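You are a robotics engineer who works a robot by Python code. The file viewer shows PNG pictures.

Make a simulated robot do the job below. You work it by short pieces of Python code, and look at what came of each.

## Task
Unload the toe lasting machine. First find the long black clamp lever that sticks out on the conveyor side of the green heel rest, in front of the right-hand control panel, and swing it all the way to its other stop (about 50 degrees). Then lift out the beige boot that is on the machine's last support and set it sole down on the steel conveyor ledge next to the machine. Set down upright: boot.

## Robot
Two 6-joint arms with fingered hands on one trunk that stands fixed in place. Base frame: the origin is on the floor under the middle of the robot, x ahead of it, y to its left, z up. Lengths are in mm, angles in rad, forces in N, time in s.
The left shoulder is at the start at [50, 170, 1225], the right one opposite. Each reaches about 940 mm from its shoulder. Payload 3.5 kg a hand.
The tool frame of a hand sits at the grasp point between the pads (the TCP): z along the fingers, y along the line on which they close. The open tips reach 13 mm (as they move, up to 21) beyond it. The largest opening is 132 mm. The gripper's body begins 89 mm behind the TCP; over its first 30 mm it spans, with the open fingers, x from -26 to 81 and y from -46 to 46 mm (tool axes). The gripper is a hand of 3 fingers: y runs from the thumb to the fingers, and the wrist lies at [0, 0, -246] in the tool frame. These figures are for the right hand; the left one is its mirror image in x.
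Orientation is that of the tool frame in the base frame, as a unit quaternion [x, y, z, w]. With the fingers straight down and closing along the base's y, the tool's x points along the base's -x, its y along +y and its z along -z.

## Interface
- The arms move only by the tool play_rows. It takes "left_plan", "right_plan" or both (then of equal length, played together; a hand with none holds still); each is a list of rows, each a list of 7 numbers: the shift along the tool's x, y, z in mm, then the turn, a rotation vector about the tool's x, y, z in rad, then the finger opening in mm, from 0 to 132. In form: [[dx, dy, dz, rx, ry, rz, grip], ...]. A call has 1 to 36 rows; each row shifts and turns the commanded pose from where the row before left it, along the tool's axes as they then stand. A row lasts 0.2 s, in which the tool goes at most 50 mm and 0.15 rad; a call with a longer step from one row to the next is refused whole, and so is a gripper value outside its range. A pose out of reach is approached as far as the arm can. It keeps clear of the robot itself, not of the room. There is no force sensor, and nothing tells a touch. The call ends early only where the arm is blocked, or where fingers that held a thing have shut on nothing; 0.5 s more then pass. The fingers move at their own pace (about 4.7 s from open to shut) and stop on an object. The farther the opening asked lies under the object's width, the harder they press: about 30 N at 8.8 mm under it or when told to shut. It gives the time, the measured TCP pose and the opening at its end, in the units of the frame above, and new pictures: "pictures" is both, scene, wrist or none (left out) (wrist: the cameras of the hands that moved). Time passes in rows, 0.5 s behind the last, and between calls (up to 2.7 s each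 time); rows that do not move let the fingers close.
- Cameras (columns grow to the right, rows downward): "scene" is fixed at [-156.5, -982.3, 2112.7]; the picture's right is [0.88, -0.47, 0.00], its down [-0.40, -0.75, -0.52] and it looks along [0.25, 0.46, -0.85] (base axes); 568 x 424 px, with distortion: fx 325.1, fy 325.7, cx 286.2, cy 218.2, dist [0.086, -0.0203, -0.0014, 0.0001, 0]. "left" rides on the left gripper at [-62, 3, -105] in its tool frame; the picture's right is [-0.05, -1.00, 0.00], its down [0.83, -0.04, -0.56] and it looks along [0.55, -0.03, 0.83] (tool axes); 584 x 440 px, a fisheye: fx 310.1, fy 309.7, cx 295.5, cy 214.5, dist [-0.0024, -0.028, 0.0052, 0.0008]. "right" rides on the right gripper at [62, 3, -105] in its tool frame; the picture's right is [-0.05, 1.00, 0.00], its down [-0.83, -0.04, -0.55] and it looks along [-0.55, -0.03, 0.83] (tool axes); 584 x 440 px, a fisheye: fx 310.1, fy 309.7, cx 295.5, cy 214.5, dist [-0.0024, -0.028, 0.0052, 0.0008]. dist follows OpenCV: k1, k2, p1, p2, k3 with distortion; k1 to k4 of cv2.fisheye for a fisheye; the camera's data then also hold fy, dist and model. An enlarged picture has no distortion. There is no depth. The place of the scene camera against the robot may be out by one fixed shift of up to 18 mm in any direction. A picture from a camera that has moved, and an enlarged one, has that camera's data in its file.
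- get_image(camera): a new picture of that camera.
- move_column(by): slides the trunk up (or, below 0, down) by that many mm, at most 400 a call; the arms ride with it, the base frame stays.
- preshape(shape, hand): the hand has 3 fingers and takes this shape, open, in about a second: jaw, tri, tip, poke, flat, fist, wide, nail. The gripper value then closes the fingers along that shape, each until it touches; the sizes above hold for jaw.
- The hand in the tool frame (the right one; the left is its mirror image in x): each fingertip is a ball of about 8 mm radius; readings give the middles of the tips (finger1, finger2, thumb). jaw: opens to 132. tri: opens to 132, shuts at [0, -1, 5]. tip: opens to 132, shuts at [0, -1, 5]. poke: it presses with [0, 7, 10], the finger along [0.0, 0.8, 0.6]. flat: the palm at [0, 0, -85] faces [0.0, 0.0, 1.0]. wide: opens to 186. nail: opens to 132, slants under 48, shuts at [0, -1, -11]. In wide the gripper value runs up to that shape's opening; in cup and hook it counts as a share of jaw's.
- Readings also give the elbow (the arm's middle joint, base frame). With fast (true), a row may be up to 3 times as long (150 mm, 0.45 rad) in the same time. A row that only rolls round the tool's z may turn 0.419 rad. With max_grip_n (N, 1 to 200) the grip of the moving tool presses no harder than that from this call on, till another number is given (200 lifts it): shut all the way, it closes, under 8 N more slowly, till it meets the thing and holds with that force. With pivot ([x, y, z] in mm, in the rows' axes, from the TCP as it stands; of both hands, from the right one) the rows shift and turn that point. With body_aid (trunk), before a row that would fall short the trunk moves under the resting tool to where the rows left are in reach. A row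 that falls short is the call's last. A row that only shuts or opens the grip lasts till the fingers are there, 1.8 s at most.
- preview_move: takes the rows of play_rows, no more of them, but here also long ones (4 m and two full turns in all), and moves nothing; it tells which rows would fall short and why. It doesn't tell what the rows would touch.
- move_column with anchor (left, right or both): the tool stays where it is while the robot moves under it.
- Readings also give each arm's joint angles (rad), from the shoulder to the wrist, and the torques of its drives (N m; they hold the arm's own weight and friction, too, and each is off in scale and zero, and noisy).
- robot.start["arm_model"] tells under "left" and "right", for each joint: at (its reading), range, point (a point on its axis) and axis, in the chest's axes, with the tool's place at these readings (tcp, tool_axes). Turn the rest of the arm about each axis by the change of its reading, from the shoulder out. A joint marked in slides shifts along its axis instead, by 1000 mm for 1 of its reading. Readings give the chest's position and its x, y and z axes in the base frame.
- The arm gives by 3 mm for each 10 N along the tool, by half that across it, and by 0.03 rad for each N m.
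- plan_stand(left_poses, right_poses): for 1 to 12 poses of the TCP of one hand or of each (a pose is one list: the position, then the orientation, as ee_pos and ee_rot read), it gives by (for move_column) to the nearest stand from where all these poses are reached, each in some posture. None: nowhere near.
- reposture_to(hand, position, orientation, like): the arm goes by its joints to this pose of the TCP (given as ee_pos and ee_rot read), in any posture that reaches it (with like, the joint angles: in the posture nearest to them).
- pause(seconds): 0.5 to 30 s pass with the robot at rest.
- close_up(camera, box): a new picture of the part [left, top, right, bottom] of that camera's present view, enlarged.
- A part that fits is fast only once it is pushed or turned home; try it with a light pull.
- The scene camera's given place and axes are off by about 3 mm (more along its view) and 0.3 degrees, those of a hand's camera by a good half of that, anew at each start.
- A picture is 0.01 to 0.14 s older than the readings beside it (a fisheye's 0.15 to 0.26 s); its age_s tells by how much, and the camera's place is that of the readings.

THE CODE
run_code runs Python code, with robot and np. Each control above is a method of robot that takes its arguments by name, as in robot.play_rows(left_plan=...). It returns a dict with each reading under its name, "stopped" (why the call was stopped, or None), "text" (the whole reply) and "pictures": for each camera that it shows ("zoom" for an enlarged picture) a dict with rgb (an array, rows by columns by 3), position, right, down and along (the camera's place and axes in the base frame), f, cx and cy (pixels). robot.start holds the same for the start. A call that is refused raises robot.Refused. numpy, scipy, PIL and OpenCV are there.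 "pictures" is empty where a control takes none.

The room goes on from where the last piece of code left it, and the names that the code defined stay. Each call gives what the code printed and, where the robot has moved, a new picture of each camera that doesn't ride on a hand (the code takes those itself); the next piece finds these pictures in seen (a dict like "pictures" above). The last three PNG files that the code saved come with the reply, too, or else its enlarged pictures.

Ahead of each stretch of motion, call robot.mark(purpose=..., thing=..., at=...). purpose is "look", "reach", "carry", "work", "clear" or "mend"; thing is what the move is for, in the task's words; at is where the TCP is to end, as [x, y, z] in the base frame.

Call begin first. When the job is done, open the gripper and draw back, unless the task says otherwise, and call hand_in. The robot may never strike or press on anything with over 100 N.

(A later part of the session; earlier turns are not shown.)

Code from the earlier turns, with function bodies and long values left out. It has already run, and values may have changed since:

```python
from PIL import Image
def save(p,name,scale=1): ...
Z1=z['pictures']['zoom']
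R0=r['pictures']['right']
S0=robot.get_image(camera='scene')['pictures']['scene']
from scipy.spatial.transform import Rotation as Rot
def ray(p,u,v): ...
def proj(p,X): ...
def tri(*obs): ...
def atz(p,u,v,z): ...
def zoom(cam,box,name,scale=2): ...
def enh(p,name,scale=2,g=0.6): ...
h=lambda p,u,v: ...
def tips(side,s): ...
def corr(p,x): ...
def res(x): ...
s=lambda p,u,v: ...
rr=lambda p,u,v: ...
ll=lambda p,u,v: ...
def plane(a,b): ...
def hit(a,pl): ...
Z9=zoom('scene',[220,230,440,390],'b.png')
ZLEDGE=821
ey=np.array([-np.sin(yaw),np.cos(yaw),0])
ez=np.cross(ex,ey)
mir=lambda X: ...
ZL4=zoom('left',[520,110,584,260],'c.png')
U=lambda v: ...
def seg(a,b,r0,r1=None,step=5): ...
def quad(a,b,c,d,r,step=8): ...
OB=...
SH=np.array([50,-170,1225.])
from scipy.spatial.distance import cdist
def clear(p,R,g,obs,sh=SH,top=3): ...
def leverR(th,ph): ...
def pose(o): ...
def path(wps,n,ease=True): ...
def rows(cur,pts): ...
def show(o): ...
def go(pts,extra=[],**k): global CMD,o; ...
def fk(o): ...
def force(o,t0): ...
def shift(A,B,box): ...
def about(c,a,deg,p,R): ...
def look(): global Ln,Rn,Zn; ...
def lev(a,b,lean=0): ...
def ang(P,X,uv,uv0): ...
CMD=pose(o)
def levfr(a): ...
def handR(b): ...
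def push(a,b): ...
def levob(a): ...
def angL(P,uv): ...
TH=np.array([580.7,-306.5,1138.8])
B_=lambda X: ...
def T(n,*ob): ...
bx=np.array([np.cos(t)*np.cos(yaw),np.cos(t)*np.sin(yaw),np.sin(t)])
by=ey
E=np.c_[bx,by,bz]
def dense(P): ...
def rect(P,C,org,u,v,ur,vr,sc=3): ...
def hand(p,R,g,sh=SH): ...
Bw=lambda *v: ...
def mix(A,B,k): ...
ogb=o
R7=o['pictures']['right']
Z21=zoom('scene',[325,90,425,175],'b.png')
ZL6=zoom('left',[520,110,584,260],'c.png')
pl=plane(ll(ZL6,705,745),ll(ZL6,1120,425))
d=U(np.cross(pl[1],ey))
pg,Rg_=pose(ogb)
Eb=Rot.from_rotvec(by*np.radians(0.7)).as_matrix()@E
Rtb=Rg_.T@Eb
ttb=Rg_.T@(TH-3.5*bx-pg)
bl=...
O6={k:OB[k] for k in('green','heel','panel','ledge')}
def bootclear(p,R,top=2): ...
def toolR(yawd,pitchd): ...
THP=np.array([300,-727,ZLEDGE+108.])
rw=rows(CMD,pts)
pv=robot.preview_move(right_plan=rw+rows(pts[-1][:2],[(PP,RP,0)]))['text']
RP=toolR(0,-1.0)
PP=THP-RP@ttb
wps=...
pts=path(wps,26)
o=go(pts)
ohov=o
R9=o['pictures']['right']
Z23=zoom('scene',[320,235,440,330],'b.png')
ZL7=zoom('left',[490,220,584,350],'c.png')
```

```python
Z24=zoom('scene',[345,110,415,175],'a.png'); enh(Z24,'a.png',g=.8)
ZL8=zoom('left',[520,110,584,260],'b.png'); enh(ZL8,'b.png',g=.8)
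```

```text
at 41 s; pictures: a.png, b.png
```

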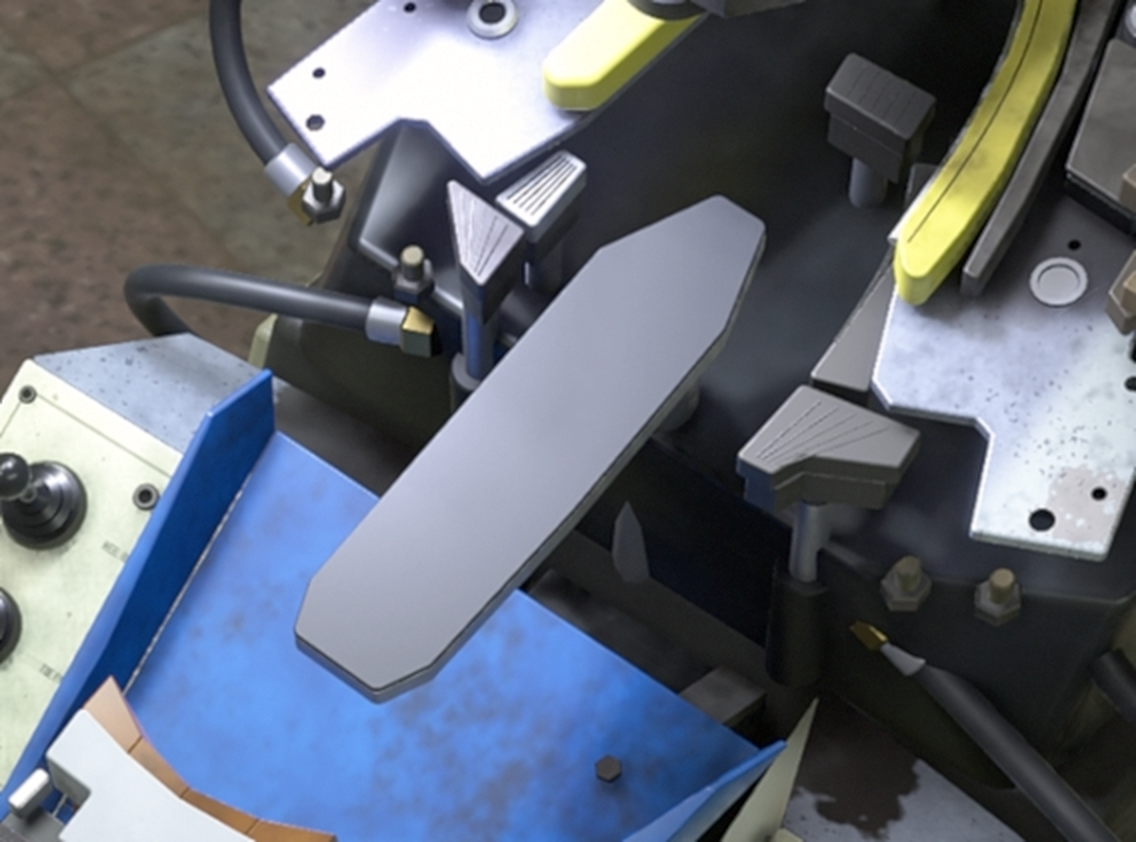

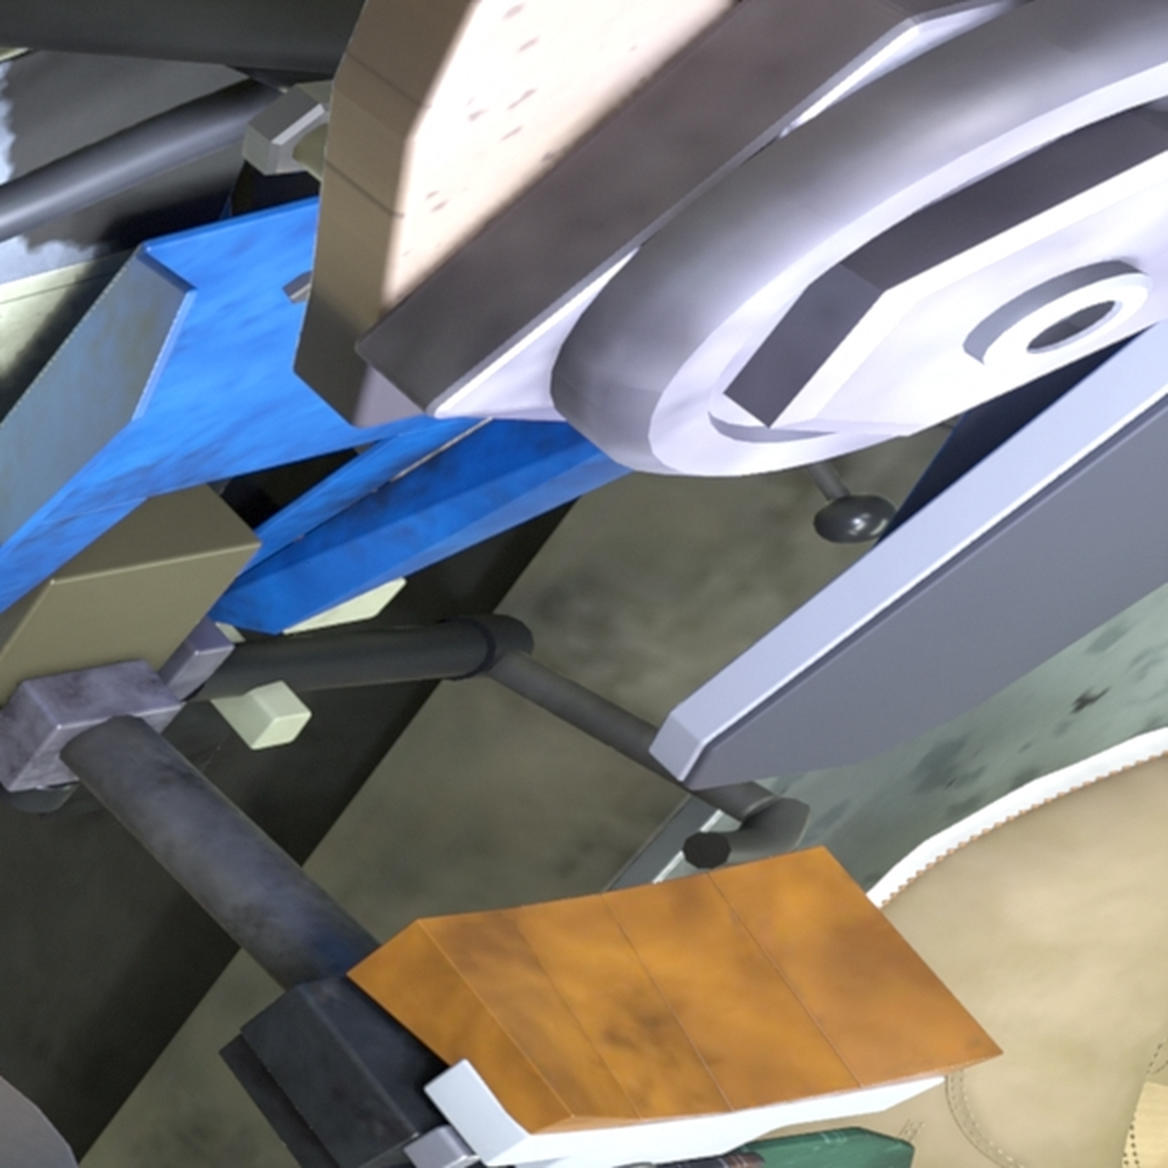

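```python
S_=[T('c',s(Z24,*a),ll(ZL8,*b)) for a,b in [((296,632),(688,786)),((311,580),(706,745)),((375,690),(806,772)),((432,665),(872,762))]]
hs=[(TH-X)@ez for X in S_]; print(hs)
p,R=pose(ohov); th=p+R@ttb; print('thimble now',th, 'gap',th[2]-np.mean(hs[:2])-ZLEDGE)
print('ledge z by hand cam',tri(s(Z9,689,215),h(R9,656,15)))
```

```text
c [ 578.5 -289.8 1028.6] [1.2, 1.2] [ -31.8   16.7 -105.5]
c [ 592.3 -276.9 1034.2] [1.2, 1.2] [ -14.1   25.4 -105.4]
c [ 584.8 -320.8 1026.7] [2.1, 2.1] [ -34.6  -14.9 -106.6]
c [ 596.2 -324.9 1035.3] [7.3, 7.3] [ -22.5  -21.9 -101.5]
[np.float64(104.37535329399459), np.float64(104.85076755383709), np.float64(105.36603217594607), np.float64(100.65878099122904)]
thimble now [ 300.232 -728.425  953.756] gap 28.142648964307796
ledge z by hand cam (array([ 348. , -644.1,  816. ]), [1.2, 1.2])
at 41 s; pictures: none, as the robot has not moved
```

```python
tgt=CMD[0]+[0,0.5,-30]
robot.mark(purpose='carry',thing='beige boot',at=tgt.round().tolist())
pts=[(CMD[0]+(tgt-CMD[0])*k,CMD[1],0) for k in (.13,.35,.57,.75,.88,.96,1)]
o=go(pts); print(force(o,np.array(ohov['right_joint torques'])))
R10=o['pictures']['right']; enh(R10,'a.png',g=.9)
Z25=zoom('scene',[320,235,440,330],'b.png'); enh(Z25,'b.png',g=.8)
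ZL9=zoom('left',[535,195,584,270],'c.png'); enh(ZL9,'c.png',g=.8)
```

```text
stopped None t 42.9
right_ee_pos [296.1, -726.6, 929.2]
right_ee_rot [0.706, 0.703, 0.059, 0.059]
right_opening 88.4
right_fingertips [[11.6, 53.4, 5.8], [-11.5, 52.0, 6.5], [-0.6, -49.7, 4.2]]
right_joint angles [1.22, 1.47, 0.0, 0.187, 0.161, -1.422, -1.236]
right_joint torques [0.43, 15.61, -0.69, -3.35, 0.93, 0.08, 0.04]
chest position [-3.4, 10.7, 1224.9]
err [ 0.3 -0.8  2.5] [-0.001  0.004 -0.001]
[-1.8  0.6 -4. ]
at 43 s; pictures: scene, a.png, b.png, c.png
```

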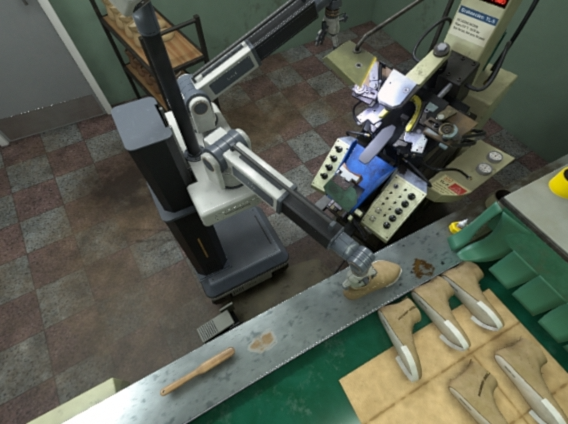

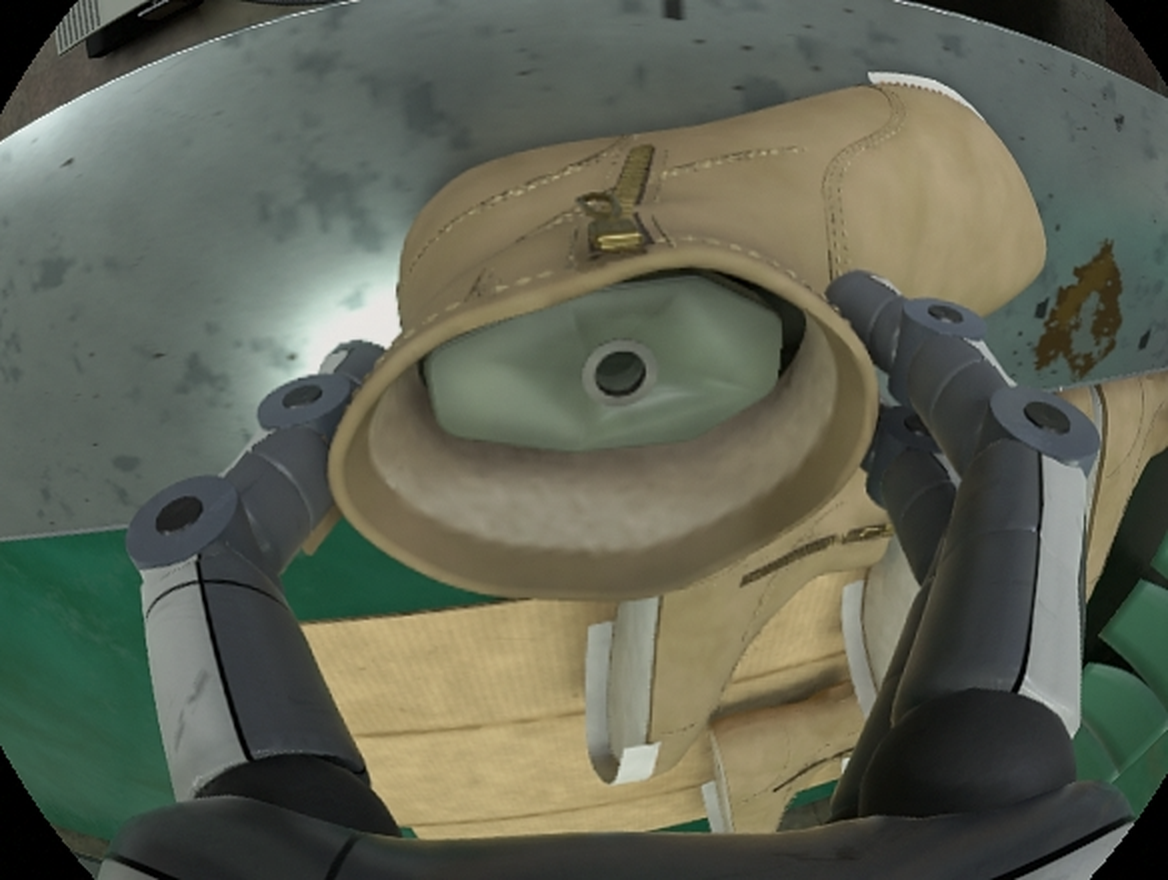

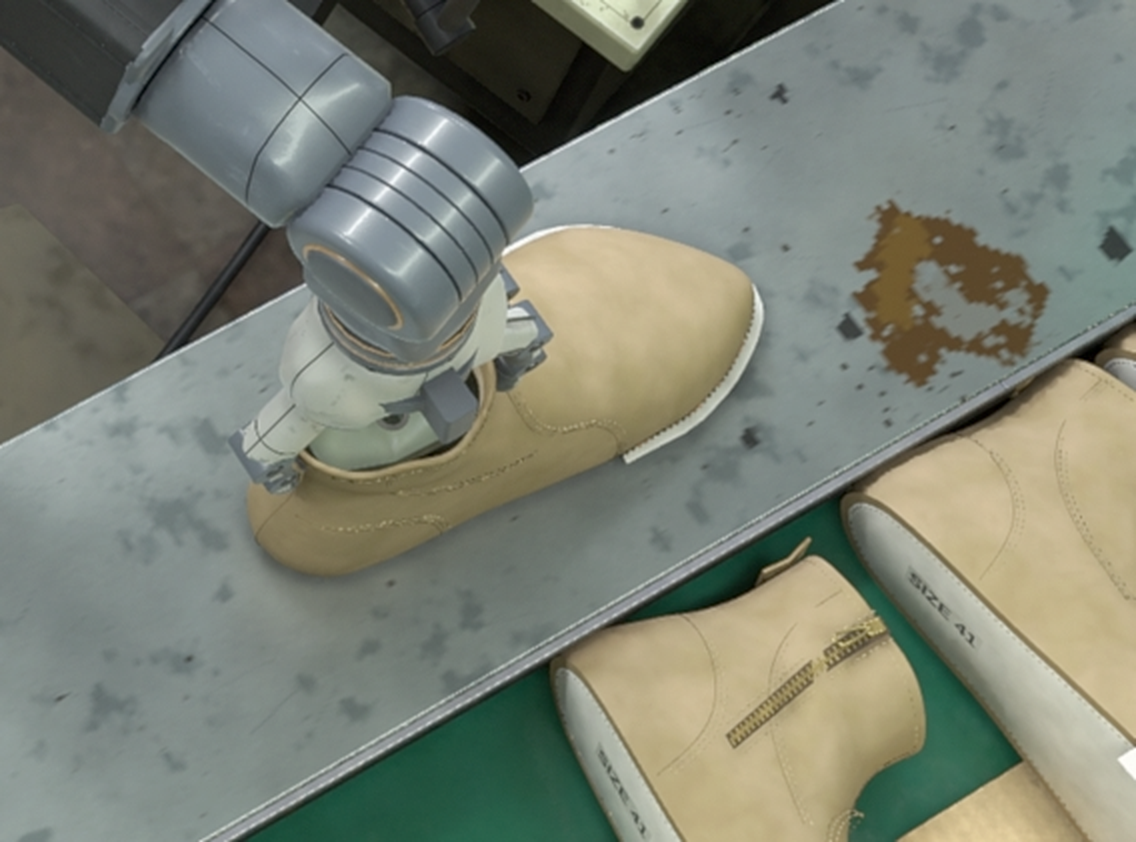

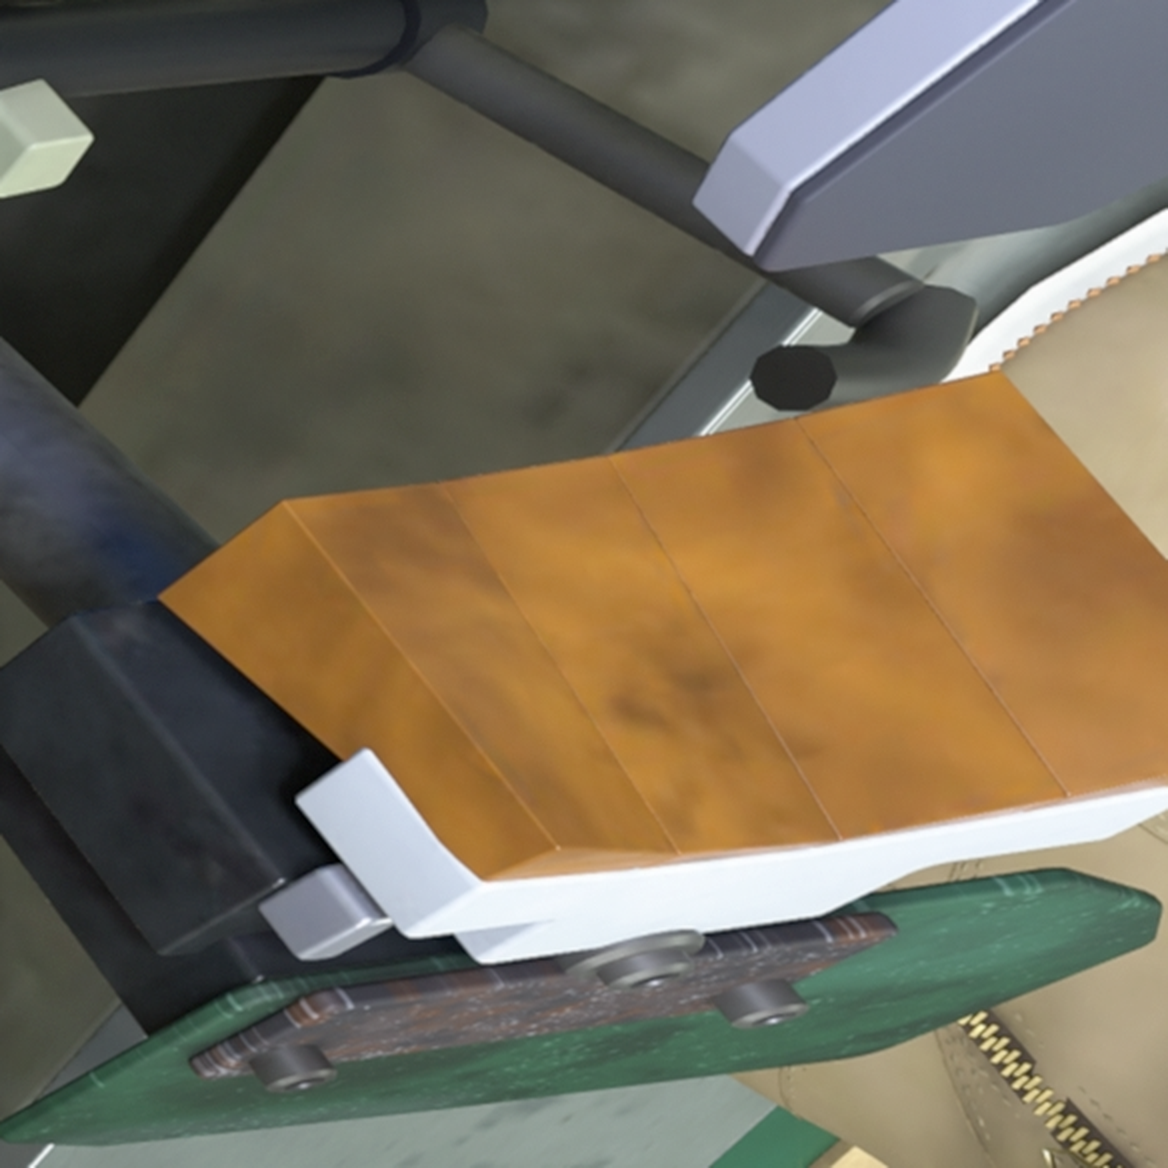

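```python
up=CMD[0]-125*CMD[1][:,2]+[0,10,0]
robot.mark(purpose='clear',thing='beige boot',at=up.round().tolist())
pts=[(CMD[0],CMD[1],124)]+path([(CMD[0],CMD[1],124),(CMD[0]-60*CMD[1][:,2],CMD[1],132),(up,CMD[1],132)],8)
o=go(pts)
R11=o['pictures']['right']; enh(R11,'a.png',g=.9)
Z26=zoom('scene',[295,170,455,330],'b.png'); enh(Z26,'b.png',g=.8)
ZL10=zoom('left',[510,170,584,300],'c.png'); enh(ZL10,'c.png',g=.8)
```

```text
stopped None t 46.2
right_ee_pos [273.7, -717.5, 1050.9]
right_ee_rot [0.706, 0.703, 0.059, 0.06]
right_opening 131.4
right_fingertips [[10.6, 74.5, 4.1], [-12.8, 73.7, 5.0], [-0.2, -75.5, 3.5]]
right_joint angles [1.248, 1.674, 0.0, 0.171, 0.161, -1.628, -1.232]
right_joint torques [-0.09, 13.0, -0.5, 2.91, 0.41, -0.06, 0.05]
chest position [-3.5, 12.1, 1225.3]
err [-0.8 -1.7  1. ] [-0.002  0.003 -0.001]
at 46 s; pictures: scene, a.png, b.png, c.png
```

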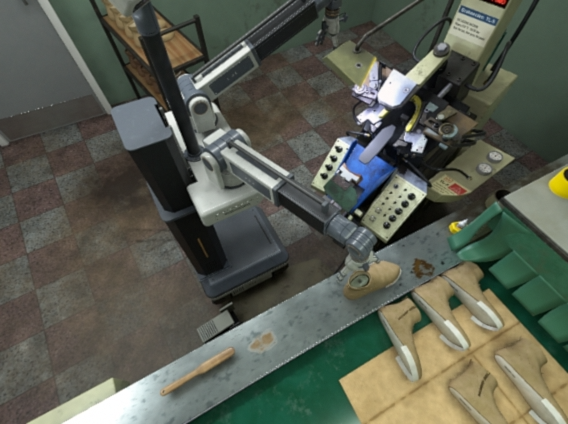

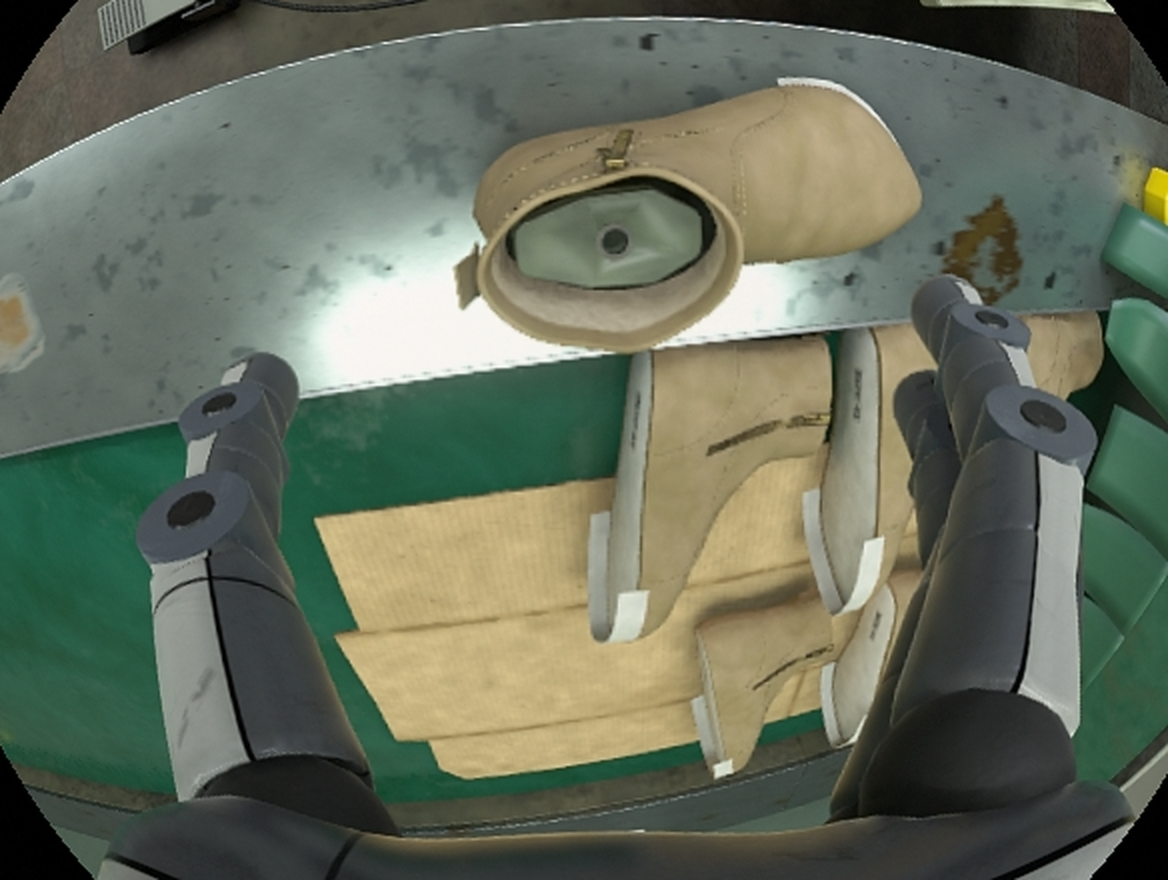

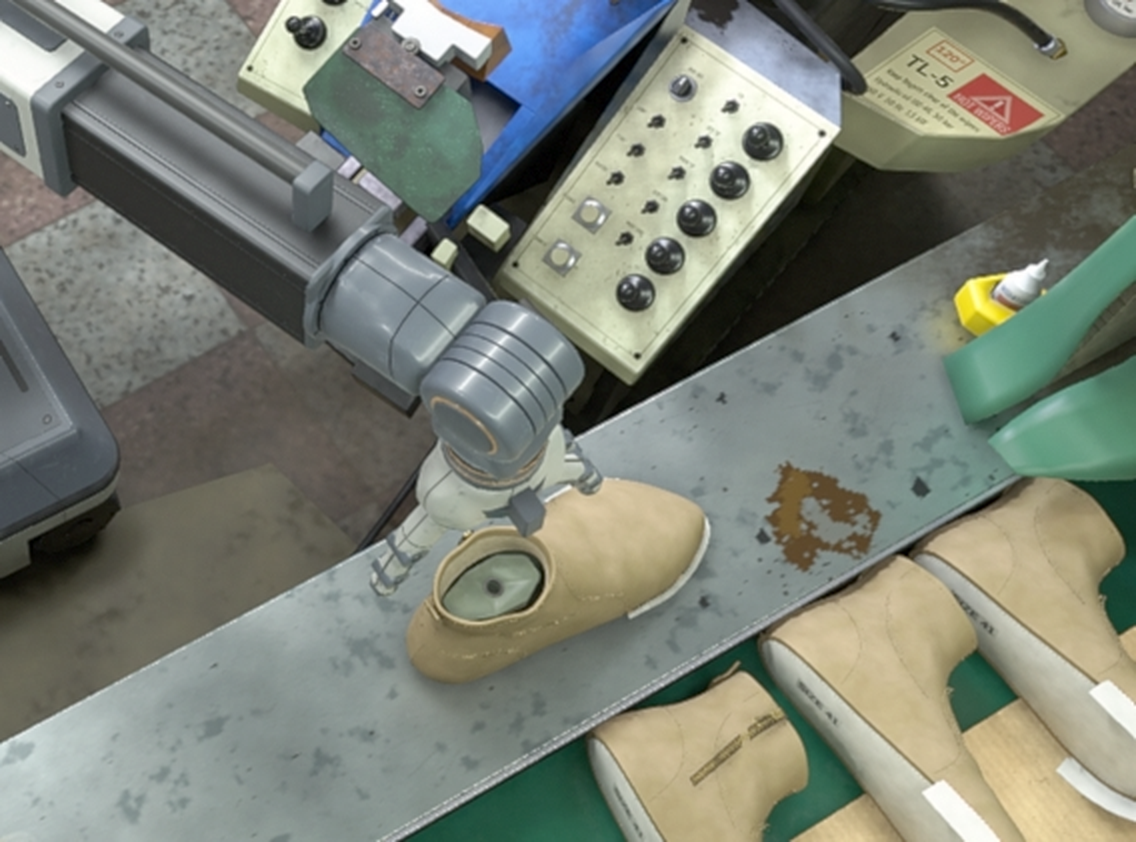

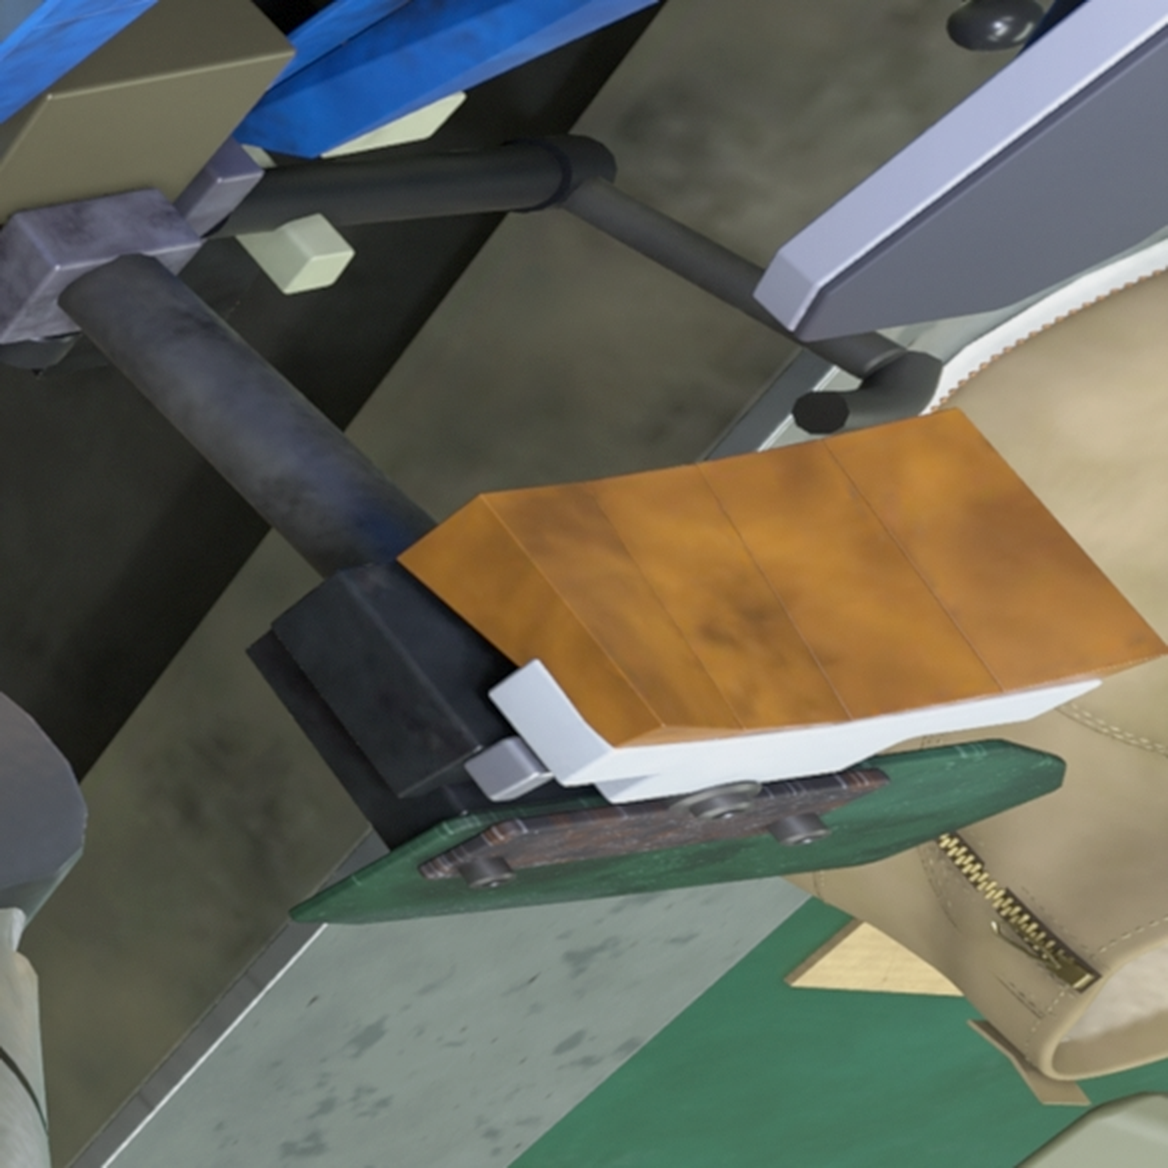

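```python
Lf=zoom('left',[505,170,565,235],'a.png',1)
print('machine',shift(Ln,Lf,(760,300,1000,470)),'handle',shift(Ln,Lf,(930,400,1160,600)))
print('thimble',tri(h(R11,615,240),s(Z26,492,586)))
Sf=robot.get_image(camera='scene')['pictures']['scene']
Image.fromarray(np.hstack([np.asarray(S0['rgb']),np.asarray(Sf['rgb'])]).astype('uint8')).save('b.png')
```

```text
machine (array([-0.908,  3.462], dtype=float32), 0.932) handle (array([-1.634,  3.313], dtype=float32), 0.877)
thimble (array([ 305.3, -724.3,  918.3]), [1.7, 1.7])
at 46 s; pictures: a.png, b.png
```

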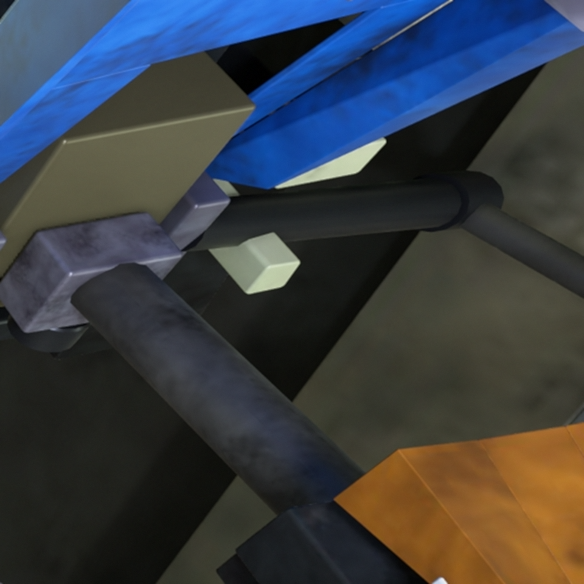

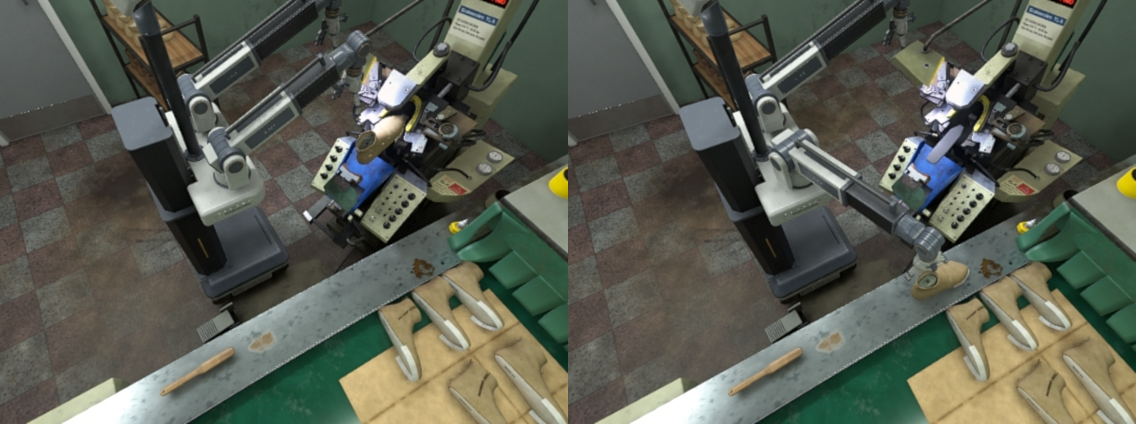

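Request:
hand_in()

```text
Handed in.
```

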